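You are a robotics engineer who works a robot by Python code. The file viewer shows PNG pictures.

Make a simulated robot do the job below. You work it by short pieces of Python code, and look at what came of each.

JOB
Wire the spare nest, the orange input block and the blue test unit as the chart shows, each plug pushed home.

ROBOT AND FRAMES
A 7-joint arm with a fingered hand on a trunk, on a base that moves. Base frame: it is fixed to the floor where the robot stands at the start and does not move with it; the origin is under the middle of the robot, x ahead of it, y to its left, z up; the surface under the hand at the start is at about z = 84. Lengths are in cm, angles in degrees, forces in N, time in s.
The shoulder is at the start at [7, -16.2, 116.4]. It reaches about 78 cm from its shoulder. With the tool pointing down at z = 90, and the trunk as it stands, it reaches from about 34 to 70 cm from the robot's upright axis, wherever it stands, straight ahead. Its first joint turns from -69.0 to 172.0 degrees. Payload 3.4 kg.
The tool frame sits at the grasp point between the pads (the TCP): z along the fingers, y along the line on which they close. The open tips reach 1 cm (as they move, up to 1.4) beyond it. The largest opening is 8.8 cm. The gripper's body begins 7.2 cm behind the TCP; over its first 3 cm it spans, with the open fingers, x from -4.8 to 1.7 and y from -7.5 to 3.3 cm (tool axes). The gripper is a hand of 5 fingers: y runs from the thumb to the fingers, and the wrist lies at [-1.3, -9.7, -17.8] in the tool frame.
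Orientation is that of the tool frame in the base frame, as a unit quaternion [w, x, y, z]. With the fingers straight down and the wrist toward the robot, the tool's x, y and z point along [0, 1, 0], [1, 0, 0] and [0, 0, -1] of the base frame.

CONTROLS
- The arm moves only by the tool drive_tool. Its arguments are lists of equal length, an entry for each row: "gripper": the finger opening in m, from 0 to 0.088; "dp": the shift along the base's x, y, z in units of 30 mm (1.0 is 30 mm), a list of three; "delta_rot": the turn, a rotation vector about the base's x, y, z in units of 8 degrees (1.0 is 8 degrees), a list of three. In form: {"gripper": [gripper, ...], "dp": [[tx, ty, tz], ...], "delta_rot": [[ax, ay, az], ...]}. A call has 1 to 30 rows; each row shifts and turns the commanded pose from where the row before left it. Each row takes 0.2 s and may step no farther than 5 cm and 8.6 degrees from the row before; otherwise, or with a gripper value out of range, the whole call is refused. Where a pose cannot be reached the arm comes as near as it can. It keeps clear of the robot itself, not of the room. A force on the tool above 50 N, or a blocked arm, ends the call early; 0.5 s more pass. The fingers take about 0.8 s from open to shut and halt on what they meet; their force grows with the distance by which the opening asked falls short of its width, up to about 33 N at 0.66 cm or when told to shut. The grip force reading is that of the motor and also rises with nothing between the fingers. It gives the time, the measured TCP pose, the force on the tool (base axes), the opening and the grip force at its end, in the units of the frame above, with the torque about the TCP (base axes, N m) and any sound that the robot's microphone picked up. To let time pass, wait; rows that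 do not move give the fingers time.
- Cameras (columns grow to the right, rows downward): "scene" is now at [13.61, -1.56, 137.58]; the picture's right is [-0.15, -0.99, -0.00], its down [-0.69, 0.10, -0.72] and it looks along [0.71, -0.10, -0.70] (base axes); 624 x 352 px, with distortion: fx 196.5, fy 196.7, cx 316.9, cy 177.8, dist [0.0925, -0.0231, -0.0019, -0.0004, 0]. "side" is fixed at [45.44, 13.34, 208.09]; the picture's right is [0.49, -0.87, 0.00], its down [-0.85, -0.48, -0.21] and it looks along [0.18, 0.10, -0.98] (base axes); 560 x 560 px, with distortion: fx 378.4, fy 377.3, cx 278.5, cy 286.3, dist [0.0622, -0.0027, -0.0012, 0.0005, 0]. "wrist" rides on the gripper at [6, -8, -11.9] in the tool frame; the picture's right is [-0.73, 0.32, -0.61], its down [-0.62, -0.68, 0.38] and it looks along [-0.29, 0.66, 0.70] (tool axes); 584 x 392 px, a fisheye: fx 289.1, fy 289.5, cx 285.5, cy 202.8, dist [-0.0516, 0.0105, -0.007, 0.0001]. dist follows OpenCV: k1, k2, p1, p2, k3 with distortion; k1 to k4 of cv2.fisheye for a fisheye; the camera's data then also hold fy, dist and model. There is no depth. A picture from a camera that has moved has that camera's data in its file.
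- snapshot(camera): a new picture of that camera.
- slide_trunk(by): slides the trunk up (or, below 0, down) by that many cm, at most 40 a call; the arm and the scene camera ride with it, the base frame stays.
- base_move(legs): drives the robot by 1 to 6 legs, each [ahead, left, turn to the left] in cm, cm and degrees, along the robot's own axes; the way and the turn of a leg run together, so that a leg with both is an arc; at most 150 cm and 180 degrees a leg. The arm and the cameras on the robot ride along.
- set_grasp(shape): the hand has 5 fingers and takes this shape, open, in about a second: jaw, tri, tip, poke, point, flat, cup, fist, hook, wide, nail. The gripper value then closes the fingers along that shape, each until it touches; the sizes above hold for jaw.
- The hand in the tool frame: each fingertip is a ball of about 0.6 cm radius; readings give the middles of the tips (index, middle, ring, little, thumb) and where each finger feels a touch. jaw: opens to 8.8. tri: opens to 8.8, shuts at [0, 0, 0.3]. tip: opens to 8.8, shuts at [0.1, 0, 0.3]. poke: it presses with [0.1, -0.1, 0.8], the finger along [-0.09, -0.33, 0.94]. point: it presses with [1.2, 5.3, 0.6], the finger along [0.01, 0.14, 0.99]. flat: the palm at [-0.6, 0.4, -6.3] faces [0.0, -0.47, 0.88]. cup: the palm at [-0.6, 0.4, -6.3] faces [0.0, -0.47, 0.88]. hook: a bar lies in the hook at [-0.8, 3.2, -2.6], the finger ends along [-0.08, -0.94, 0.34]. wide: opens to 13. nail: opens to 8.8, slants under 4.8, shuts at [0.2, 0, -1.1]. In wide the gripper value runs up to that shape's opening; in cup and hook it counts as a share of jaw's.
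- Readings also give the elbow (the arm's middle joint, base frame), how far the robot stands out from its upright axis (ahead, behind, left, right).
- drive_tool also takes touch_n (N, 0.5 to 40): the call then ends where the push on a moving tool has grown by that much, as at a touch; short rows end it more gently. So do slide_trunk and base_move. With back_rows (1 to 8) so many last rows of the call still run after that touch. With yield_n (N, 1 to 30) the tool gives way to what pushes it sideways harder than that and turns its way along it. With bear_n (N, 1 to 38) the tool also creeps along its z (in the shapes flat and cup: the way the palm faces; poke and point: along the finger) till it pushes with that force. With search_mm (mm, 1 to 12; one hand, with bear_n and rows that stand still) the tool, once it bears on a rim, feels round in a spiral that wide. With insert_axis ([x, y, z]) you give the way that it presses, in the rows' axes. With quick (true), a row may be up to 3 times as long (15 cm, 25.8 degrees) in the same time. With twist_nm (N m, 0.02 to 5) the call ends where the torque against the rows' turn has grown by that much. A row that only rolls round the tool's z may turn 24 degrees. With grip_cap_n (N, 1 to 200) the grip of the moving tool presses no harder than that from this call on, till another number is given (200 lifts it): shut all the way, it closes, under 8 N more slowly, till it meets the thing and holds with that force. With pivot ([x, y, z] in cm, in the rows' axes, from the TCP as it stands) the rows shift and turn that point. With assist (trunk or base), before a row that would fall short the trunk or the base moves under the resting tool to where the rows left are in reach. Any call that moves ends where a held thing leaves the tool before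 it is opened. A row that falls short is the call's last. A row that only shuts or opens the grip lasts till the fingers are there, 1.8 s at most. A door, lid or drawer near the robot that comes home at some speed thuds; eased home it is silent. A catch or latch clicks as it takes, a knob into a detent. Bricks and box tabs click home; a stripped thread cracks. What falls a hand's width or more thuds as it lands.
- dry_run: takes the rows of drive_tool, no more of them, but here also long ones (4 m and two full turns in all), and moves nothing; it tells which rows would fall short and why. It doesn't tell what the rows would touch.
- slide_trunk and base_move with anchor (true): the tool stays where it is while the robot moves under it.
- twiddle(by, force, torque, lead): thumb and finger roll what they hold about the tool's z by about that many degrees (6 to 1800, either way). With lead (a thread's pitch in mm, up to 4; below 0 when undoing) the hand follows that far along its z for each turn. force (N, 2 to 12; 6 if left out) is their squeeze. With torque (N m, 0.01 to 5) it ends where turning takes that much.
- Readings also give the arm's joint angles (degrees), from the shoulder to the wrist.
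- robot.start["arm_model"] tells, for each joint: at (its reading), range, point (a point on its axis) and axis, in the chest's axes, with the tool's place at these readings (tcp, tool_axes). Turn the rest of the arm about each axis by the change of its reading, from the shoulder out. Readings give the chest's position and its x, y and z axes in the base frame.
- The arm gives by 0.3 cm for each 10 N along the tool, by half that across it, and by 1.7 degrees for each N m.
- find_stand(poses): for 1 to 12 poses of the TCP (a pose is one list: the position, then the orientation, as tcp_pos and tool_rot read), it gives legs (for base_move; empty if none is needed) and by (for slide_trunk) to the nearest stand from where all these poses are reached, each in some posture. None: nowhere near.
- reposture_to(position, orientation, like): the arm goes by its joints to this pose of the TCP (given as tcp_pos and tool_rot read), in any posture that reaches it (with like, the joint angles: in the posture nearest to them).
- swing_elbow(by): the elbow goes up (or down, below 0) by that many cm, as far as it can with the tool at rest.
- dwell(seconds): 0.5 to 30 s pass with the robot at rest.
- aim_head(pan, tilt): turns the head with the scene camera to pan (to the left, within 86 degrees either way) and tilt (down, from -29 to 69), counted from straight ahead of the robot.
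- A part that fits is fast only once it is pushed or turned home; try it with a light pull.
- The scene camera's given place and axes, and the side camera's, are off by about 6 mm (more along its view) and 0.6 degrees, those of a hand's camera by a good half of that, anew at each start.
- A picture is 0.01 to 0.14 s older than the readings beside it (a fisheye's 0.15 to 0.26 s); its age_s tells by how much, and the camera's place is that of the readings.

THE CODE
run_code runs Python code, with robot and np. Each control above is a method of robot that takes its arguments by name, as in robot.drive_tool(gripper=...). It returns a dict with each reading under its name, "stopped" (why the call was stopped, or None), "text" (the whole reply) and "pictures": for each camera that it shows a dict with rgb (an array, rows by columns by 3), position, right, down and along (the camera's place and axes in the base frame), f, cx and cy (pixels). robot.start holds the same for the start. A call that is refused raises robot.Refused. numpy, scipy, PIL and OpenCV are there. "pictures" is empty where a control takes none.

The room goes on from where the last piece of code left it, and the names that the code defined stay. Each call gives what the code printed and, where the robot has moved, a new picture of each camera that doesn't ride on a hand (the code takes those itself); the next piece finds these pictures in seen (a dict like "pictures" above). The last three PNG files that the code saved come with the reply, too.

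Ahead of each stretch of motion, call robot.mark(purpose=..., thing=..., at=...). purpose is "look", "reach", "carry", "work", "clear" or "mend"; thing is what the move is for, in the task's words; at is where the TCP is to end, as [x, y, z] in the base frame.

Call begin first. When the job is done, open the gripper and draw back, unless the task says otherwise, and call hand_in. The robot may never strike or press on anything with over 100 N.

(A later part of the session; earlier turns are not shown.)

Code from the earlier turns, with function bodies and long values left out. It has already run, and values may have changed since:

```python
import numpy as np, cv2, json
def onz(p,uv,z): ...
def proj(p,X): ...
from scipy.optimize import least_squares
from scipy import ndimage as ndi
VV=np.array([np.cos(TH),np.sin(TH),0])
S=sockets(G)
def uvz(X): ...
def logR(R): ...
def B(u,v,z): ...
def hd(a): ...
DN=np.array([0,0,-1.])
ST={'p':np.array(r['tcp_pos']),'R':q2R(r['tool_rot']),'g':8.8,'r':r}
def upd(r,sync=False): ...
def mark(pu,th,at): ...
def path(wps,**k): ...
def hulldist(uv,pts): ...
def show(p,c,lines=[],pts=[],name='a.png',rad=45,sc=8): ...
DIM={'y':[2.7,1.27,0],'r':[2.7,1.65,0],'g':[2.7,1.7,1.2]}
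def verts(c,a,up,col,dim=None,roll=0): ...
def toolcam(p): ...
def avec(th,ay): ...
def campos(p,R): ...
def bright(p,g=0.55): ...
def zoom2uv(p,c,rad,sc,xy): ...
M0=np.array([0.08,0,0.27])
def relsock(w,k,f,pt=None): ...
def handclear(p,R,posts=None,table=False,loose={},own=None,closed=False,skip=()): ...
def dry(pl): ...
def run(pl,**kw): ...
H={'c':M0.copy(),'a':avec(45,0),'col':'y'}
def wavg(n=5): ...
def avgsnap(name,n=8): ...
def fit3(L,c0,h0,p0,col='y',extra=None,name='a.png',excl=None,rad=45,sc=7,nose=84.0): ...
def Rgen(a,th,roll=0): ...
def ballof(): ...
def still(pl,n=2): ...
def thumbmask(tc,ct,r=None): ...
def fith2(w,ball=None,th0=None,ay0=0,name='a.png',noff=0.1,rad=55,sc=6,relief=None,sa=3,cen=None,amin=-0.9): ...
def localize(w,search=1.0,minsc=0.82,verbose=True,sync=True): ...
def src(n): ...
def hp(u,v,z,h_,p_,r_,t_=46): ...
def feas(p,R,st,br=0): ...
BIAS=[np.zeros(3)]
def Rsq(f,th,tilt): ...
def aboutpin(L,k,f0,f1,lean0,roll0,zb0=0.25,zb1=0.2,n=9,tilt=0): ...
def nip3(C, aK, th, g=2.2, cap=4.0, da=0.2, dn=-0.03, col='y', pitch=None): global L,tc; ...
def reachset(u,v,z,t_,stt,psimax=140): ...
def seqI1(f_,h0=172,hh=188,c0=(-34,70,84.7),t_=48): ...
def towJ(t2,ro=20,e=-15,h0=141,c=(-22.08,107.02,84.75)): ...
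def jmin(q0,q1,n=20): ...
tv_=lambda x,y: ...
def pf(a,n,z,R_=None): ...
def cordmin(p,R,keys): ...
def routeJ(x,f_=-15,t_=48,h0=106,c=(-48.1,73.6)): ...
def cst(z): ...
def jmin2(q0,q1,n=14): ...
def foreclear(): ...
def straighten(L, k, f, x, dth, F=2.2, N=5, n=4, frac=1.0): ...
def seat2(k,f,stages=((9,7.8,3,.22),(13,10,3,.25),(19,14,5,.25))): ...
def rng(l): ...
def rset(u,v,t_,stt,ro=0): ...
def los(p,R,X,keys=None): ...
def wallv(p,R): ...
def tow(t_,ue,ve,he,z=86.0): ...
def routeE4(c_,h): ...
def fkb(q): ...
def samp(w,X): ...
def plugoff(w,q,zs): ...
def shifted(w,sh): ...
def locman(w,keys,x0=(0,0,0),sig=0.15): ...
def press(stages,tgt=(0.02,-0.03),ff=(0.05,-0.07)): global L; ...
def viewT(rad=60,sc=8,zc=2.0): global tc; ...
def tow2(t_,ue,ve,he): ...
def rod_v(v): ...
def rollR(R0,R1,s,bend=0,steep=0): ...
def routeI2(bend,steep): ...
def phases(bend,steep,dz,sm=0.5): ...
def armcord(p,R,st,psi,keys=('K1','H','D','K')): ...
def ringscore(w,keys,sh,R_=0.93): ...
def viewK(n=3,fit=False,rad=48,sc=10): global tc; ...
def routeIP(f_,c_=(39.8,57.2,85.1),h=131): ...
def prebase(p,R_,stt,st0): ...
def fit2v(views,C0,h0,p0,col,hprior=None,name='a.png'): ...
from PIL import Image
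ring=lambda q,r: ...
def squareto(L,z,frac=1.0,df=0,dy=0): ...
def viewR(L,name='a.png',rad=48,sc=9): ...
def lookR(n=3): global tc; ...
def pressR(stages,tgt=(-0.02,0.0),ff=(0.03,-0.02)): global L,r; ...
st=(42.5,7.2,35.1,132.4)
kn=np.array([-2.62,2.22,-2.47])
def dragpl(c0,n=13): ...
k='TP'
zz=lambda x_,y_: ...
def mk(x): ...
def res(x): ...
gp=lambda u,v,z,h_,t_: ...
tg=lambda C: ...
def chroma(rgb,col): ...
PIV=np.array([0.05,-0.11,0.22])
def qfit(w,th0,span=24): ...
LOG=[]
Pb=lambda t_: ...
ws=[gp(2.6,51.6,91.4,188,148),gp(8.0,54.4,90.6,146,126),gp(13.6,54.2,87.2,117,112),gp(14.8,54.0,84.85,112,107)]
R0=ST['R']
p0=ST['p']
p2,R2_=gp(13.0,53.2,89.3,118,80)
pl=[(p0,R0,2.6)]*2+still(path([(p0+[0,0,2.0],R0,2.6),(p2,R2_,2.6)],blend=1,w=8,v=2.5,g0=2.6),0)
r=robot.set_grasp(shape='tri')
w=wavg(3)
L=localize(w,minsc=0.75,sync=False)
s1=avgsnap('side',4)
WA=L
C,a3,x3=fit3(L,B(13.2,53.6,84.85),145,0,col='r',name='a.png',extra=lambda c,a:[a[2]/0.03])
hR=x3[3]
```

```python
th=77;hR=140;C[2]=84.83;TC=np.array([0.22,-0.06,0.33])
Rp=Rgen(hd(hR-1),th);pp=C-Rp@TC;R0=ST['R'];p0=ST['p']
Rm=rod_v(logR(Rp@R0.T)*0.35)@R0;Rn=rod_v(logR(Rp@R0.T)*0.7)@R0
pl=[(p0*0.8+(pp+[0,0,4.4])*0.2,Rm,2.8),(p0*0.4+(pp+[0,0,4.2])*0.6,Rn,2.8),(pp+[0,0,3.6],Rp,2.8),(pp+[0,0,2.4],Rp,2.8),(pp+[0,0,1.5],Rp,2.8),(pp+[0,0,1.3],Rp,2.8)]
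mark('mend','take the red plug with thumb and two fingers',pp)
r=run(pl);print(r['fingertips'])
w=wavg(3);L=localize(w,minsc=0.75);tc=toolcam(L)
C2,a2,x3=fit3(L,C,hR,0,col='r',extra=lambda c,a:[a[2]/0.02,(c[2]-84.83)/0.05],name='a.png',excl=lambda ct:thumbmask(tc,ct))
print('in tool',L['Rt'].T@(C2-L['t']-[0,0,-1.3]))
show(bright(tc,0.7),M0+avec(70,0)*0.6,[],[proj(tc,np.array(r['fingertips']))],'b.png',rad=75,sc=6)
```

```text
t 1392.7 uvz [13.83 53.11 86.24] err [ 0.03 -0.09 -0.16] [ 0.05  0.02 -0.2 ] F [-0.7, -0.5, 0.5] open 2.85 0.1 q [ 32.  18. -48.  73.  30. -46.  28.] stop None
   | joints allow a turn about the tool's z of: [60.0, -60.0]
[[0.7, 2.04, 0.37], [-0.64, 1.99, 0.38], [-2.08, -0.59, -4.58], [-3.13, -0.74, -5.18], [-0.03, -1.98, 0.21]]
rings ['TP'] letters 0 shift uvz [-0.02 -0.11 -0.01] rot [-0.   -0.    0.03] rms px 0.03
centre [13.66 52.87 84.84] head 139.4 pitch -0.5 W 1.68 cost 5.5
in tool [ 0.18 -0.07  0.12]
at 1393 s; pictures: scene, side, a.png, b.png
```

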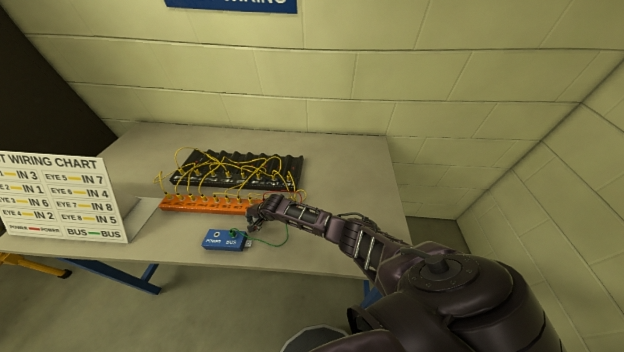

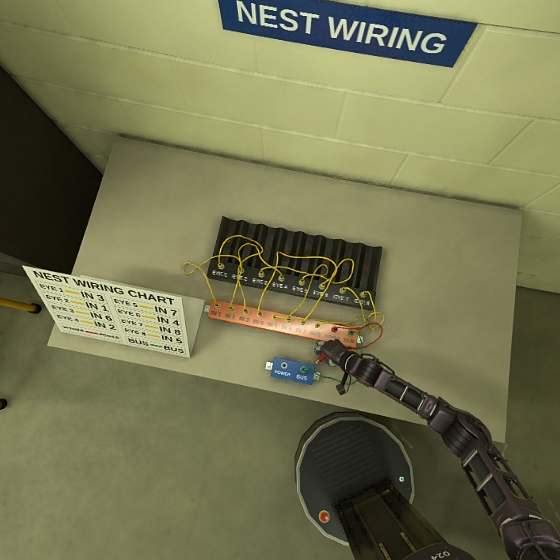

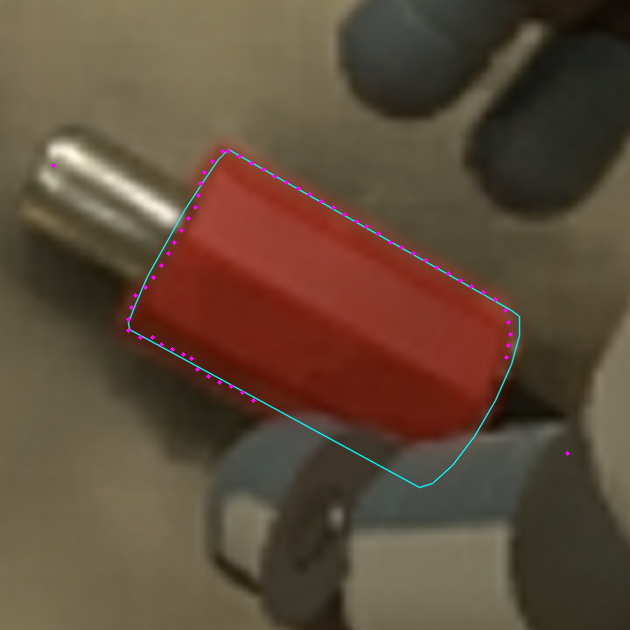

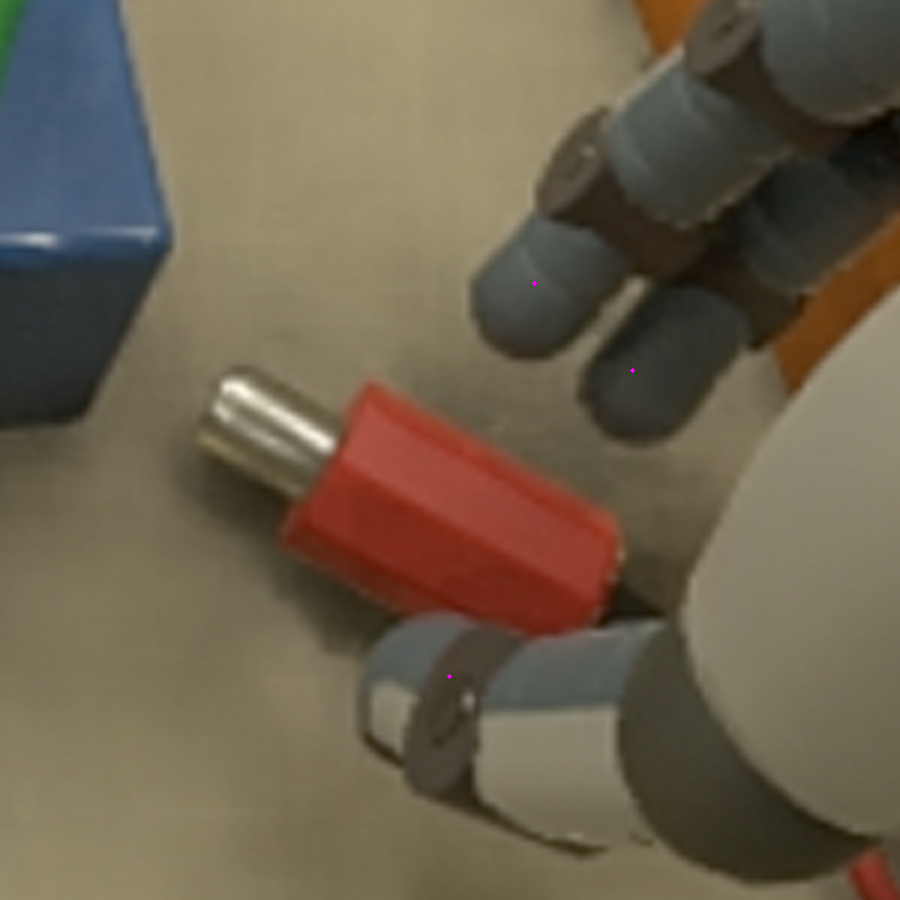

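```python
C=C2.copy();hR=139.5;TC=np.array([0.33,-0.05,0.42]);Rp=Rgen(hd(hR),th);pp=C-Rp@TC;print(uvz(pp),uvz(ST['p']))
r=run([(pp+[0,0,0.55],Rp,2.8),(pp+[0,0,0.12],Rp,2.8),(pp+[0,0,0.05],Rp,2.8),(pp+[0,0,0.05],Rp,2.8)],touch_n=3)
w=wavg(2);L=localize(w,minsc=0.75);tc=toolcam(L)
C2,a2,x3=fit3(L,C,hR,0,col='r',extra=lambda c,a:[a[2]/0.02,(c[2]-84.83)/0.05],name='a.png',excl=lambda ct:thumbmask(tc,ct))
d=C2-(L['t']+L['Rt']@TC);print('to go',uvz(d))
if np.linalg.norm(d)<0.45 and not r['stopped']:
    p1=ST['p']+d*[0.8,0.8,0.5];R=ST['R']
    r=run([(p1,R,2.8)]+[(p1,R,0)]*4,grip_cap_n=6);print(r['fingertips'])
    w=wavg(3);tc=toolcam(w)
    show(bright(tc,0.7),M0+avec(70,0)*0.6,[],[proj(tc,np.array(r['fingertips']))],'b.png',rad=60,sc=8)
```

```text
[13.89 53.22 85.17] [13.74 53.07 86.22]
t 1393.7 uvz [13.95 53.22 85.42] err [ 0.02 -0.06  0.2 ] [0.05 0.12 0.12] F [-0.3, -0.4, 0.5] open 2.88 0.0 q [ 32.  18. -48.  70.  32. -44.  26.] stop None
   | joints allow a turn about the tool's z of: [70.0, -60.0]
rings ['TP'] letters 0 shift uvz [-0.03  0.01  0.05] rot [ 0.01  0.01 -0.01] rms px 0.02
centre [13.64 52.86 84.85] head 140.5 pitch -0.8 W 1.70 cost 5.2
to go [ 0.02 -0.09 -0.24]
t 1395.6 uvz [13.84 53.19 85.42] err [-0.04  0.02  0.12] [ 0.   -0.01 -0.13] F [-0.1, 0.6, 0.4] open 1.22 5.8 q [ 32.  18. -48.  70.  32. -44.  26.] stop None
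   | mean force: [-0.1, 0.19, 0.65]
   | touch: [[0.65, 0.7, 0.51], [-0.73, 0.87, 0.3], -, -, [-0.01, -1.01, 0.28]]
   | joints allow a turn about the tool's z of: [70.0, -60.0]
[[0.81, 1.04, 0.47], [-0.64, 1.22, 0.3], [-2.13, -0.61, -5.04], [-3.03, -0.7, -5.63], [0.03, -1.36, 0.33]]
at 1396 s; pictures: scene, side, a.png, b.png
```

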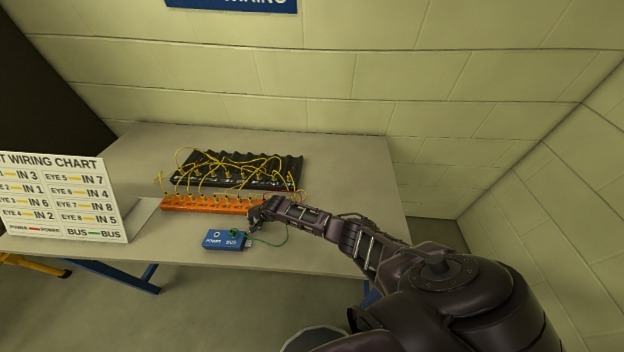

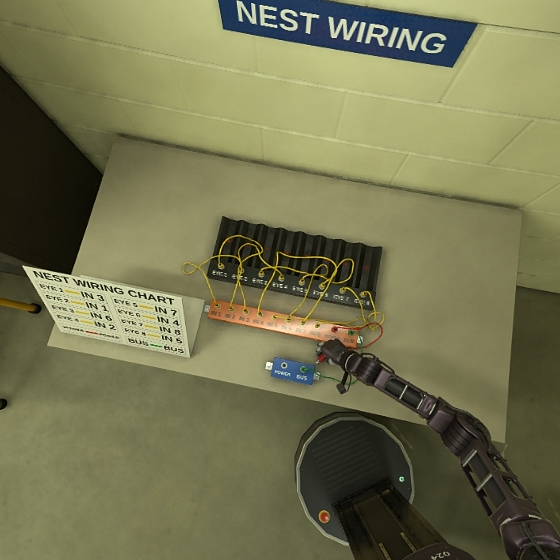

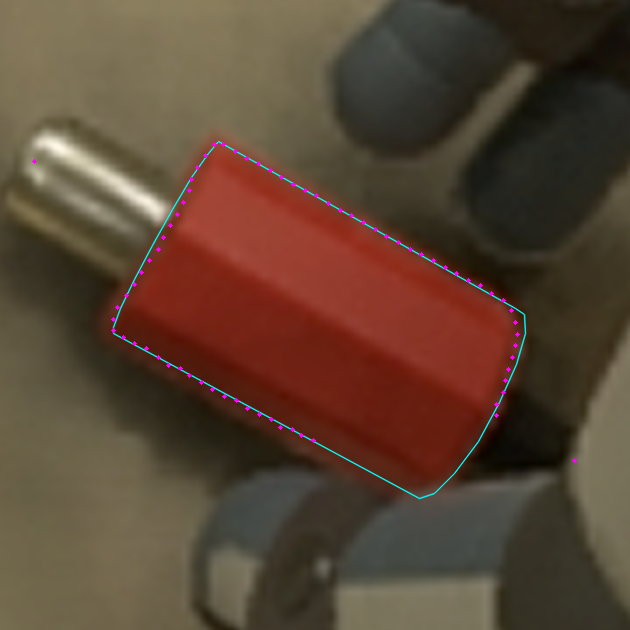

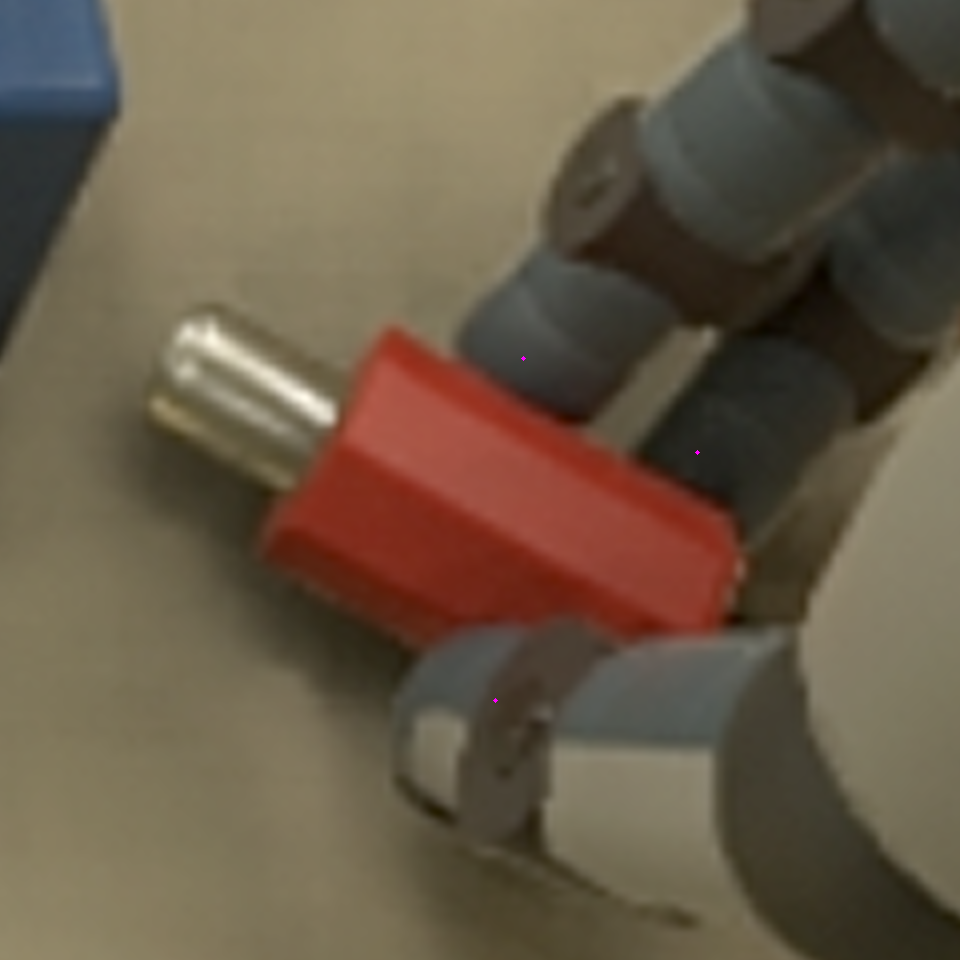

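```python
WB=L
def ballmid(r=None):
    ft=np.array((r or ST['r'])['fingertips']);return ((ft[0]+ft[1])/2+ft[4])/2
DIM['r'][1]=1.62
H.update(c=np.array([0.33,-0.1,0.42]),a=avec(77,0),col='r');x=fith2(w,noff=0.0,name='a.png',cen=M0+avec(70,0)*0.8);Href=(H['c'].copy(),H['a'].copy())
f=10;ST['p'],ST['R']=w['t'].copy(),w['Rt'].copy();c_=uvz(ST['p']+ST['R']@M0);print(c_)
W2=[(c_[0]+0.05,c_[1]+0.2,c_[2]+0.9,139,0,0),(13,53.6,88.4,133,3,4),(9.0,55.2,92.6,122,22,36),(3.4,53.6,94.2,108,50,70)]
ws=[hp(*w_,77) for w_ in W2]
Rh=Rsq(f,78,0);ph=S[k]+[0,0,1.1]-Rh@ballof();Rm=rod_v(logR(Rh@ws[-1][1].T)*0.6)@ws[-1][1];pm=B(2.0,49.8,90.2)-Rm@ballof()
pl=still(path([q+(0,) for q in ws],blend=1.0,w=7.5,v=2.0,acc=0.7),0)
pl2=still(path([(pm,Rm,0),(ph+[0,0,0.35],Rh,0),(ph,Rh,0)],blend=1.0,w=6,v=1.3,acc=0.6,p0=pl[-1][0],R0=pl[-1][1]),1)
for p_,R_,_ in pl+pl2: print(uvz(p_).round(1),uvz(p_+R_@ballof()).round(1),campos(p_,R_).round(1),handclear(p_,R_,closed=True,table=True),round(float(cordmin(p_,R_,['G'])),1))
print(dry(pl+pl2))
```

```text
in hand c [ 0.33 -0.17  0.51] theta 71.6 ay 0.9 W 1.71 cost 5.3 along 0.31
[13.77 53.19 85.2 ]
[13.9 53.4 86.1] [12.2 51.3 85.5] [18.3 45.2 99.9] (1.1, 'itip/5') 3.4
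[13.5 53.6 87.4] [11.8 51.6 86.7] [ 17.6  44.6 100.9] (2.4, 'ttip/5') 3.5
[12.8 53.8 88.9] [11.  51.9 88. ] [ 16.6  43.4 101.5] (3.2, 'ttip/1') 3.5
[12.1 54.1 89.8] [10.1 52.4 88.7] [ 15.8  42.2 100.9] (3.3, 'ttip/1') 3.5
[11.3 54.3 90.6] [ 9.3 52.8 89.4] [ 15.   41.1 100.1] (3.8, 'ttip/1') 3.2
[10.5 54.6 91.4] [ 8.5 53.3 90.1] [14.2 40.3 99.1] (4.5, 'ttip/1') 3.0
[ 9.7 54.9 92.3] [ 7.6 53.8 90.8] [13.3 39.7 98. ] (4.6, 'tmcp/24') 2.7
[ 8.8 55.  92.9] [ 6.8 54.  91.3] [12.4 39.1 96.7] (4.1, 'tmcp/24') 2.4
[ 7.7 54.7 93.2] [ 5.8 53.9 91.4] [11.5 38.6 95.3] (3.3, 'tmcp/24') 1.7
[ 6.7 54.4 93.5] [ 4.8 53.8 91.5] [10.8 38.2 93.8] (2.7, 'tmcp/24') 1.3
[ 5.6 54.  93.8] [ 3.9 53.7 91.7] [10.1 38.  92.4] (2.2, 'tmcp/24') 1.4
[ 4.6 53.7 94.1] [ 2.9 53.6 91.9] [ 9.5 38.1 91. ] (2.1, 'tmcp/24') 1.5
[ 3.9 53.5 94.3] [ 2.3 53.5 92. ] [ 9.1 38.2 90. ] (2.1, 'tmcp/24') 1.7
[ 3.5 53.4 94.4] [ 1.9 53.5 92.1] [ 8.9 38.3 89.6] (2.2, 'tmcp/24') 1.8
[ 3.4 53.  94.2] [ 1.9 53.1 91.9] [ 9.2 38.1 89.4] (2.0, 'tmcp/24') 1.6
[ 3.2 52.2 93.9] [ 1.9 52.3 91.5] [ 9.8 37.6 89. ] (1.7, 'tmcp/24') 1.3
[ 3.  51.3 93.6] [ 2.  51.5 91. ] [10.4 37.1 88.7] (1.6, 'tmcp/24') 1.3
[ 2.8 50.4 93.2] [ 2.  50.7 90.6] [11.  36.6 88.4] (1.7, 'tmcp/24') 1.5
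[ 2.6 49.5 92.9] [ 2.  49.9 90.2] [11.5 36.2 88.3] (2.0, 'tmcp/24') 1.9
[ 2.5 48.8 92.5] [ 2.  49.3 89.8] [12.1 35.8 88.1] (2.3, 'tmcp/24') 2.3
[ 2.3 48.1 92. ] [ 2.  48.7 89.3] [12.6 35.6 88. ] (2.7, 'tip/24') 2.8
[ 2.1 47.5 91.6] [ 2.1 48.1 88.9] [13.  35.3 87.9] (2.9, 'tip/24') 3.3
[ 2.1 47.3 91.2] [ 2.1 48.  88.5] [13.1 35.3 87.6] (2.9, 'tip/24') 3.3
[ 2.1 47.3 91.2] [ 2.1 48.  88.5] [13.1 35.3 87.6] (2.9, 'tip/24') 3.3
True
at 1396 s; pictures: scene, side, a.png
```

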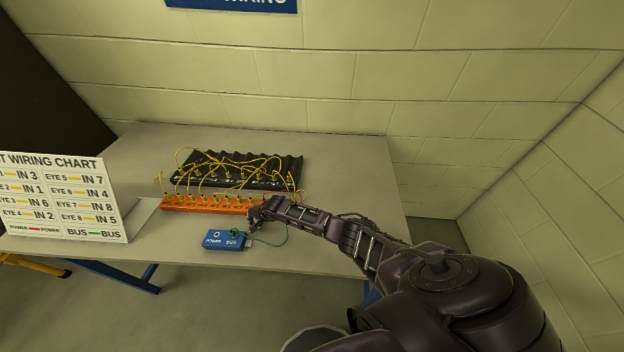

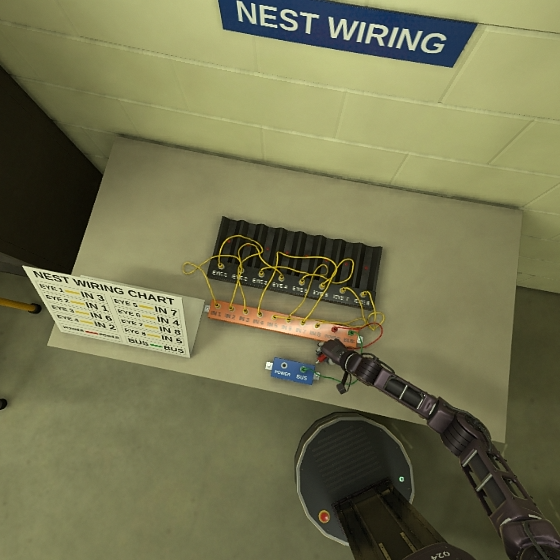

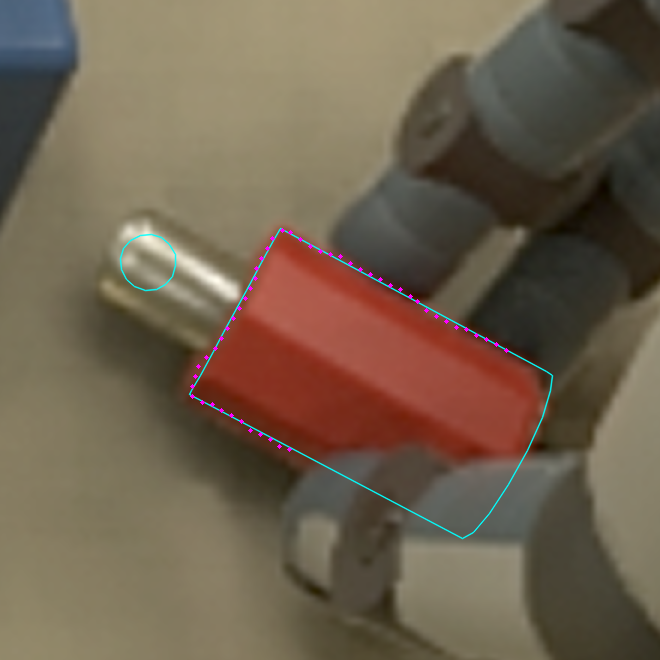

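```python
H['a']=avec(74,-1);H['c']=np.array([0.33,-0.14,0.46]);th=74
Rh=Rsq(f,74,1);ph=S[k]+[0,0,1.25]-Rh@ballof();ws=[hp(*w_,76) for w_ in W2];Rm=rod_v(logR(Rh@ws[-1][1].T)*0.6)@ws[-1][1];pm=B(2.0,49.8,90.2)-Rm@ballof()
pl=still(path([q+(0,) for q in ws]+[(pm,Rm,0),(ph+[0,0,0.35],Rh,0),(ph,Rh,0)],blend=1.0,w=7,v=1.7,acc=0.6),1)
print(len(pl),min(handclear(p_,R_,closed=True,table=True) for p_,R_,_ in pl),min(cordmin(p_,R_,['G']) for p_,R_,_ in pl))
if dry(pl):
    mark('carry','other red plug to POWER on the blue unit',ph)
    r=run(pl,grip_cap_n=6.5);print(r['fingertips'])
    w=wavg(2);tc=toolcam(w);x=fith2(w,noff=0.0,name='c.png',cen=M0+avec(70,0)*0.8,ay0=-1)
    Image.fromarray(w['rgb']).resize((1168,784),Image.LANCZOS).save('b.png');viewR(w)
    print('ball',relsock(w,k,f,ballof()),'axis',uvz(w['Rt']@H['a']))
```

```text
22 (1.0, 'itip/5') 1.3187724049729566
t 1400.3 uvz [ 2.01 47.46 91.26] err [-0.2  -0.07 -0.07] [-0.24  0.01 -0.08] F [-0.5, 0.1, -1.0] open 1.26 6.9 q [ 36.  -2. -82.  58. -52. -50.  26.] stop None
   | touch: [[0.74, 0.74, 0.44], [-0.71, 0.8, 0.31], -, -, [-0.04, -0.94, 0.31]]
   | joints allow a turn about the tool's z of: [20.0, -80.0]
[[0.81, 1.04, 0.47], [-0.64, 1.22, 0.3], [-2.09, -0.24, -5.56], [-3.05, -0.47, -5.86], [0.0, -1.31, 0.2]]
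in hand c [ 0.29 -0.17  0.45] theta 74.8 ay -2.8 W 1.66 cost 12.6 along 0.29
ball [-0.2  -0.04  1.21] axis [ 0.04 -0.01 -1.  ]
at 1401 s; pictures: scene, side, c.png, b.png, a.png
```

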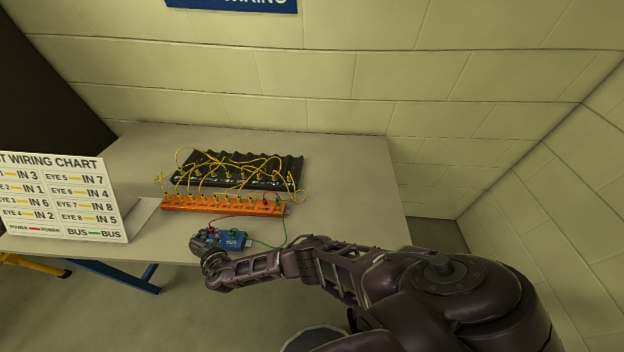

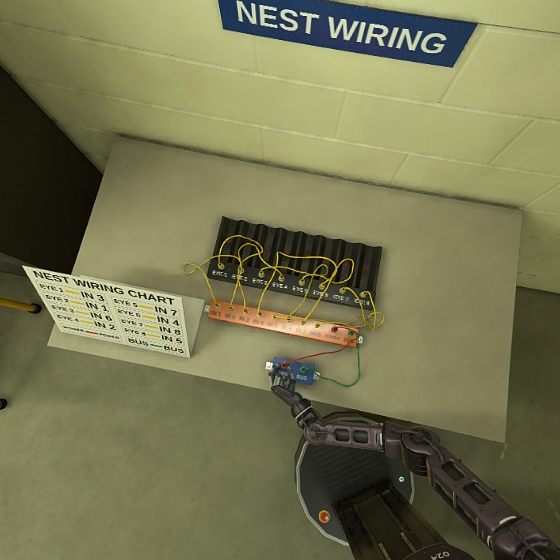

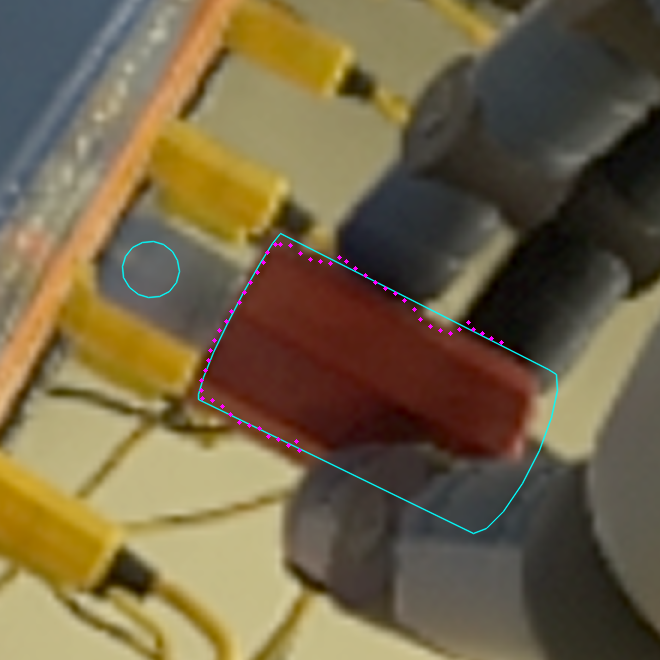

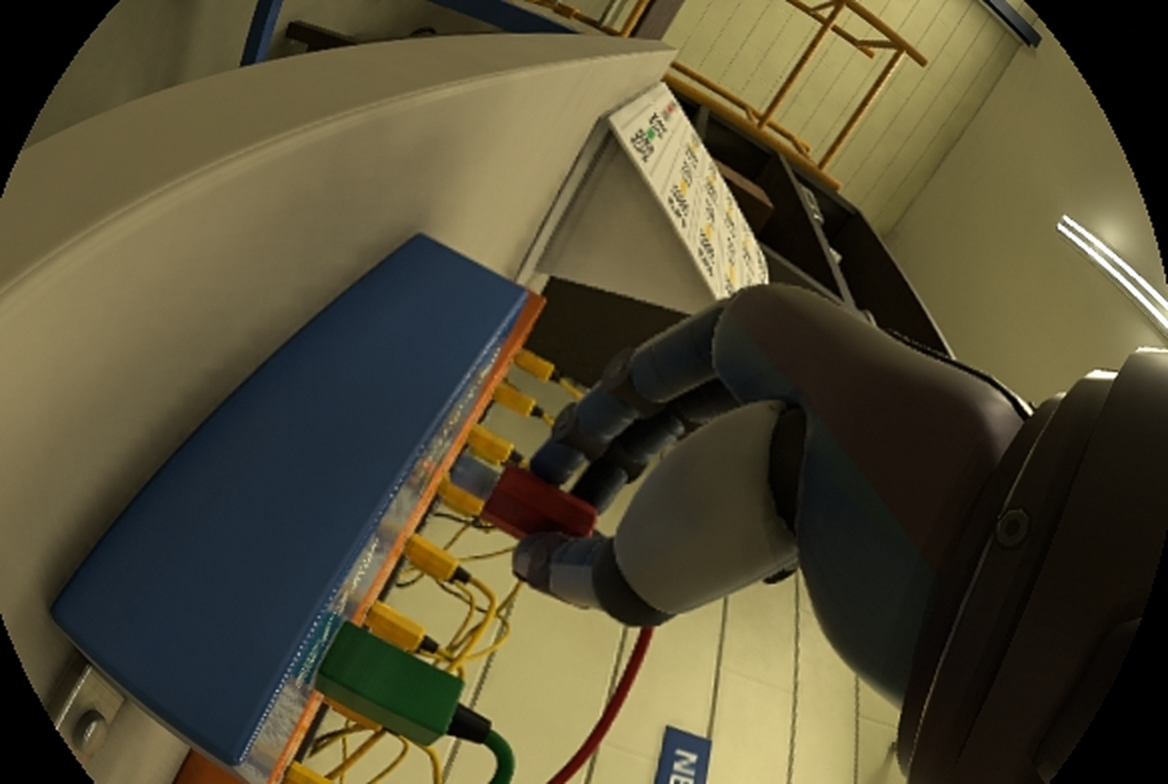

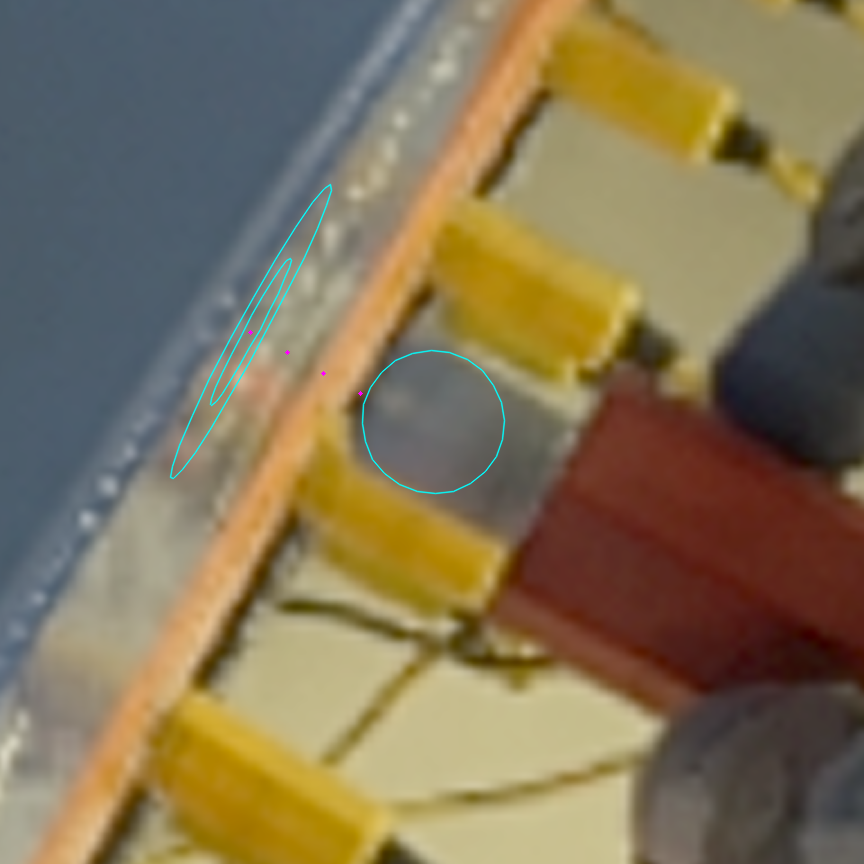

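```python
def bluect(w,seed):
    f_=w['rgb'].astype(np.float32);m=(f_[...,2]-f_[...,0])/(f_.sum(2)/3+20)-2*np.maximum(f_[...,1]-f_[...,2]-5,0)/(f_.sum(2)/3+20);m=cv2.resize(m,None,fx=3,fy=3,interpolation=cv2.INTER_CUBIC)
    s_=np.round((proj(w,seed)[0]+.5)*3-.5).astype(int);hi=np.median(m[s_[1]-9:s_[1]+9,s_[0]-9:s_[0]+9]);mk=(m>(hi-0.35)/2).astype(np.uint8)
    mk=cv2.morphologyEx(mk,cv2.MORPH_OPEN,np.ones((5,5),np.uint8));lab,n=ndi.label(mk);mk=(lab==lab[s_[1],s_[0]]).astype(np.uint8)
    cs=max(cv2.findContours(mk,cv2.RETR_EXTERNAL,cv2.CHAIN_APPROX_NONE)[0],key=len)[:,0,:];cs=cs[::max(1,len(cs)//260)];return (cs+.5)/3-.5
def rays(w,uv): X=onz(w,uv,w['position'][2]-10);d=X-w['position'];return d/np.linalg.norm(d,axis=1)[:,None]
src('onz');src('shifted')
def edges(bx,which):
    u0,u1,v0,v1,zt=bx;P=lambda u,v,z:B(u,v,z)
    E=dict(tl=(P(u0,v0,zt),P(u0,v1,zt)),tb=(P(u0,v1,zt),P(u1,v1,zt)),tf=(P(u0,v0,zt),P(u1,v0,zt)),tr=(P(u1,v0,zt),P(u1,v1,zt)),bf=(P(u0,v0,84.02),P(u1,v0,84.02)),br=(P(u1,v0,84.02),P(u1,v1,84.02)),
           vfl=(P(u0+.05,v0+.05,84),P(u0+.05,v0+.05,zt)),vbr=(P(u1-.05,v1-.05,84),P(u1-.05,v1-.05,zt)),vfr=(P(u1-.05,v0+.05,84),P(u1-.05,v0+.05,zt)))
    return [E[q] for q in which]
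def edist(w,ct,E,cen):
    best=np.full(len(ct),99.);c2=proj(w,cen)[0]
    for a,b in E:
        U=proj(w,np.linspace(a,b,25));A,D=U[:-1],np.diff(U,axis=0);t=np.clip(((ct[:,None]-A)*D).sum(2)/(D*D).sum(1),0,1);Q=A+t[...,None]*D;d=np.linalg.norm(ct[:,None]-Q,axis=2);j=d.argmin(1)
        n=np.c_[D[j,1],-D[j,0]];n/=np.linalg.norm(n,axis=1)[:,None];sg=np.sign(((ct-Q[np.arange(len(ct)),j])*n).sum(1));dd=d.min(1)*sg;best=np.where(np.abs(dd)<np.abs(best),dd,best)
    return best
cen=B(5,47,86)
V_=[]
for W_ in (WA,WB):
    cp=uvz(W_['position']);print(cp);V_.append((W_,bluect(W_,B(4.5,46.5,87.3)),['tl','tb','vbr','br']+(['bf','vfl'] if cp[1]<44 else ['tf','vfr'])))
s=least_squares(lambda x:np.concatenate([edist(W_,ct,edges([*x,87.3],e),cen) for W_,ct,e in V_]),[-1.3,11.6,43.95,49.9],loss='cauchy',f_scale=0.5);BX=[*s.x,87.3];print(BX,np.median(np.abs(s.fun)))
def boxloc(w,name='a.png'):
    ct=bluect(w,B(5,43.95,85.7));E=edges(BX[:4]+[87.22],['tf','tr','bf','br','vfl','vbr'])
    s=least_squares(lambda x:np.r_[edist(shifted(w,B(*x)),ct,E,cen),x/0.5],np.zeros(3)+0.001,loss='cauchy',f_scale=0.7);q=shifted(w,B(*s.x));print('box shift',s.x,'med',np.median(np.abs(s.fun)).round(2))
    if name: show(bright(q,0.7),B(5,45,86),[proj(q,np.r_[np.linspace(a,b,12),np.linspace(b,a,12)]) for a,b in E],[ct],name,rad=160,sc=3)
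    return q
L=boxloc(w);print('ball',relsock(L,k,f,ballof()));viewR(L,'b.png')
Image.fromarray(np.hstack([show(bright(W_,0.7),B(5,47,87),[proj(W_,np.r_[np.linspace(a,b,12),np.linspace(b,a,12)]) for a,b in edges(BX,e)],[ct],None,rad=125,sc=3) for W_,ct,e in V_])).save('c.png')
```

```text
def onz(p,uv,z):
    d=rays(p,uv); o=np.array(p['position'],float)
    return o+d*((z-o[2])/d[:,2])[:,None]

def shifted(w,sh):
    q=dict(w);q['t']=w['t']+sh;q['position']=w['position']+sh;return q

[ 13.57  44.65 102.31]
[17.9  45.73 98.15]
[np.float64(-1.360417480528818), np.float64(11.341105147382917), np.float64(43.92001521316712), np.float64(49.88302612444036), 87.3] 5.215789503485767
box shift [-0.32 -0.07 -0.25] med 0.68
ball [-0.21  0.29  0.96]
at 1401 s; pictures: a.png, b.png, c.png
```

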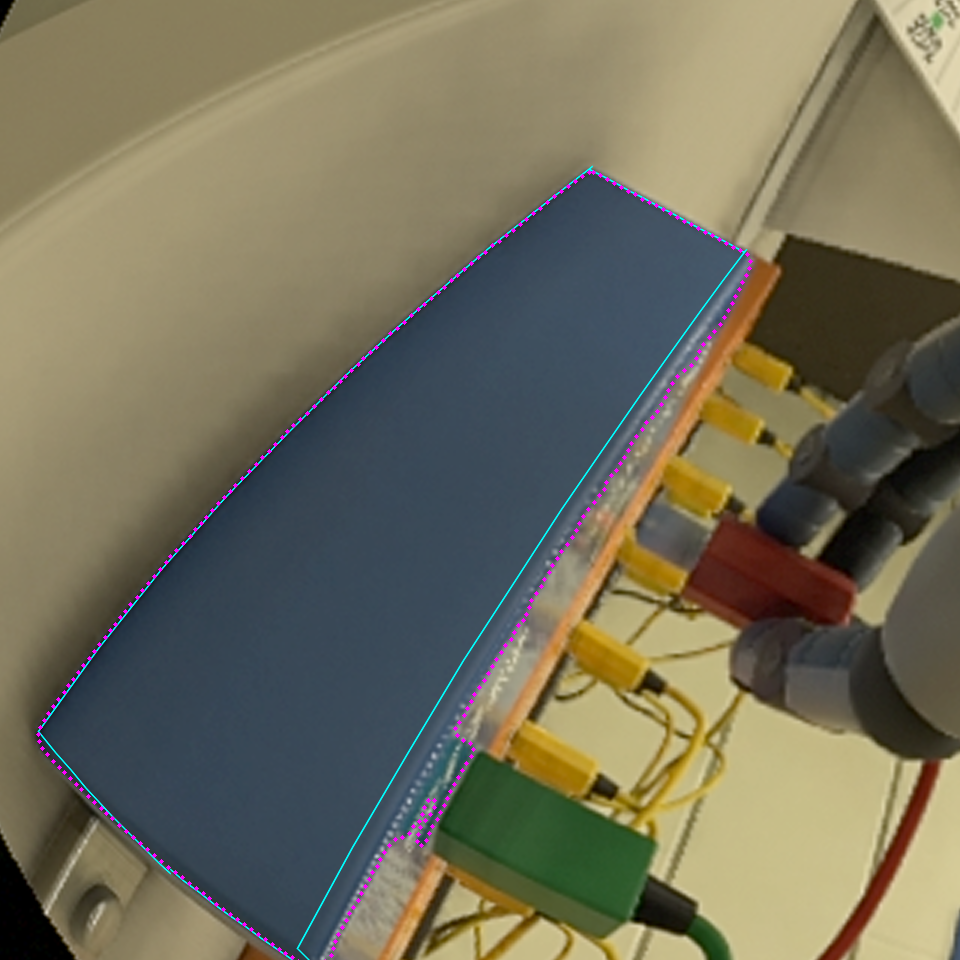

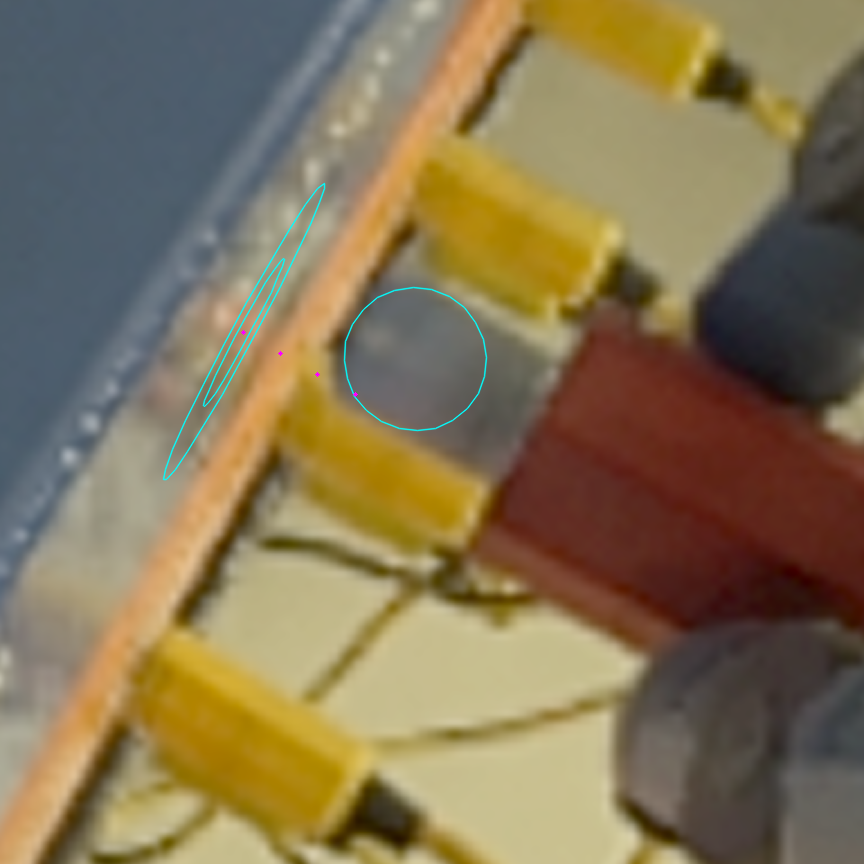

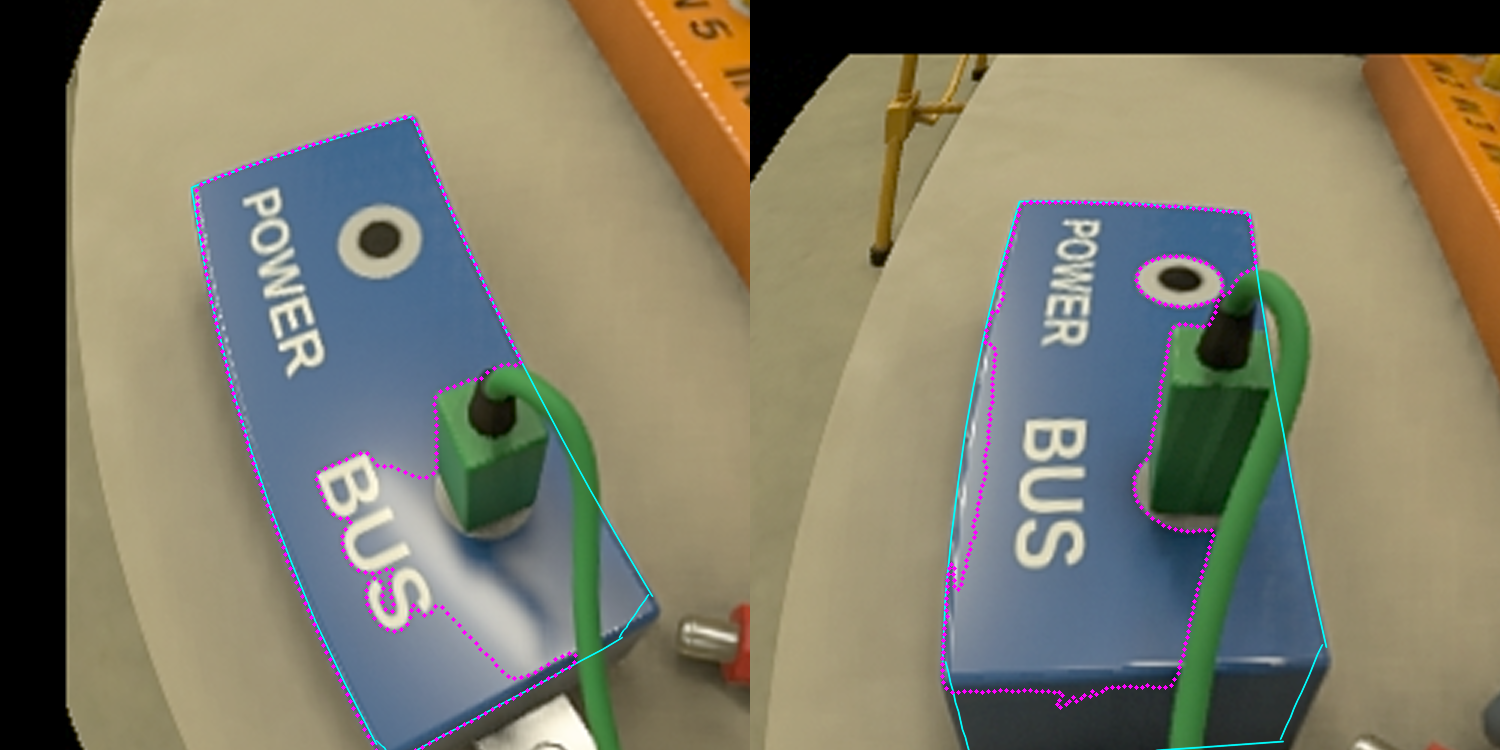

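```python
def rays(p,uv):
    uv=np.atleast_2d(np.array(uv,float));o=np.array(p['position'],float);out=[]
    for q in uv:
        g=lambda x:np.array(p['along'])+x[0]*np.array(p['right'])+x[1]*np.array(p['down'])
        s=least_squares(lambda x:proj(p,o+10*g(x))[0]-q,[(q[0]-p['cx'])/p['f'],(q[1]-p['cy'])/p['f']]);d=g(s.x);out.append(d/np.linalg.norm(d))
    return np.array(out)
for W_,qs in ((WA,dict(BR=(655,606),FL=(194,186),BL=(414,116))),(WB,dict(BR=(1328-750,657),FR=(944-750,675),FL=(1020-750,202),BL=(1250-750,213)))):
    for nm,q in qs.items(): print(nm,uvz(onz(W_,zoom2uv(W_,B(5,47,87),125,3,q),87.3)[0]))
for u1,zt in ((11.55,87.36),(11.65,87.36)):
    BX=[-1.40,u1,43.93,49.92,87.3]
    ct=bluect(w,B(5,43.95,85.7));E=edges(BX[:4]+[zt],['tf','bf','vfl','vfr'])
    s=least_squares(lambda x:np.r_[edist(shifted(w,B(*x)),ct,E,cen),x/0.5],np.array([-0.1,-0.1,-0.2]),loss='cauchy',f_scale=0.7);L=shifted(w,B(*s.x));print(u1,'box shift',s.x,'med',np.median(np.abs(s.fun)).round(2),'ball',relsock(L,k,f,ballof()))
Vg=proj(L,verts(S['TB']+[0,0,1.33],DN,VV,'g'))
show(bright(L,0.7),B(5,45,86),[proj(L,np.r_[np.linspace(a,b,12),np.linspace(b,a,12)]) for a,b in E]+[hulldist(Vg,np.zeros((1,2)))[1]]+[hulldist(proj(L,verts(S[q]+[0,0,1.35],DN,VV,'y')),np.zeros((1,2)))[1] for q in ('I2','I3','I4','I5','I6')],[ct],'a.png',rad=165,sc=4)
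viewR(L,'b.png')
w0=LOG[1];ct0=bluect(w0,B(5,43.95,85.7))
```

```text
BR [11.54 49.82 87.3 ]
FL [-1.35 43.99 87.3 ]
BL [-1.35 49.92 87.3 ]
BR [11.52 49.88 87.3 ]
FR [11.52 43.96 87.3 ]
FL [-1.31 43.95 87.3 ]
BL [-1.34 49.91 87.3 ]
11.55 box shift [-0.28  0.25 -0.42] med 0.31 ball [0.09 0.19 0.79]
11.65 box shift [-0.18  0.25 -0.42] med 0.31 ball [0.08 0.09 0.79]
at 1401 s; pictures: a.png, b.png
```

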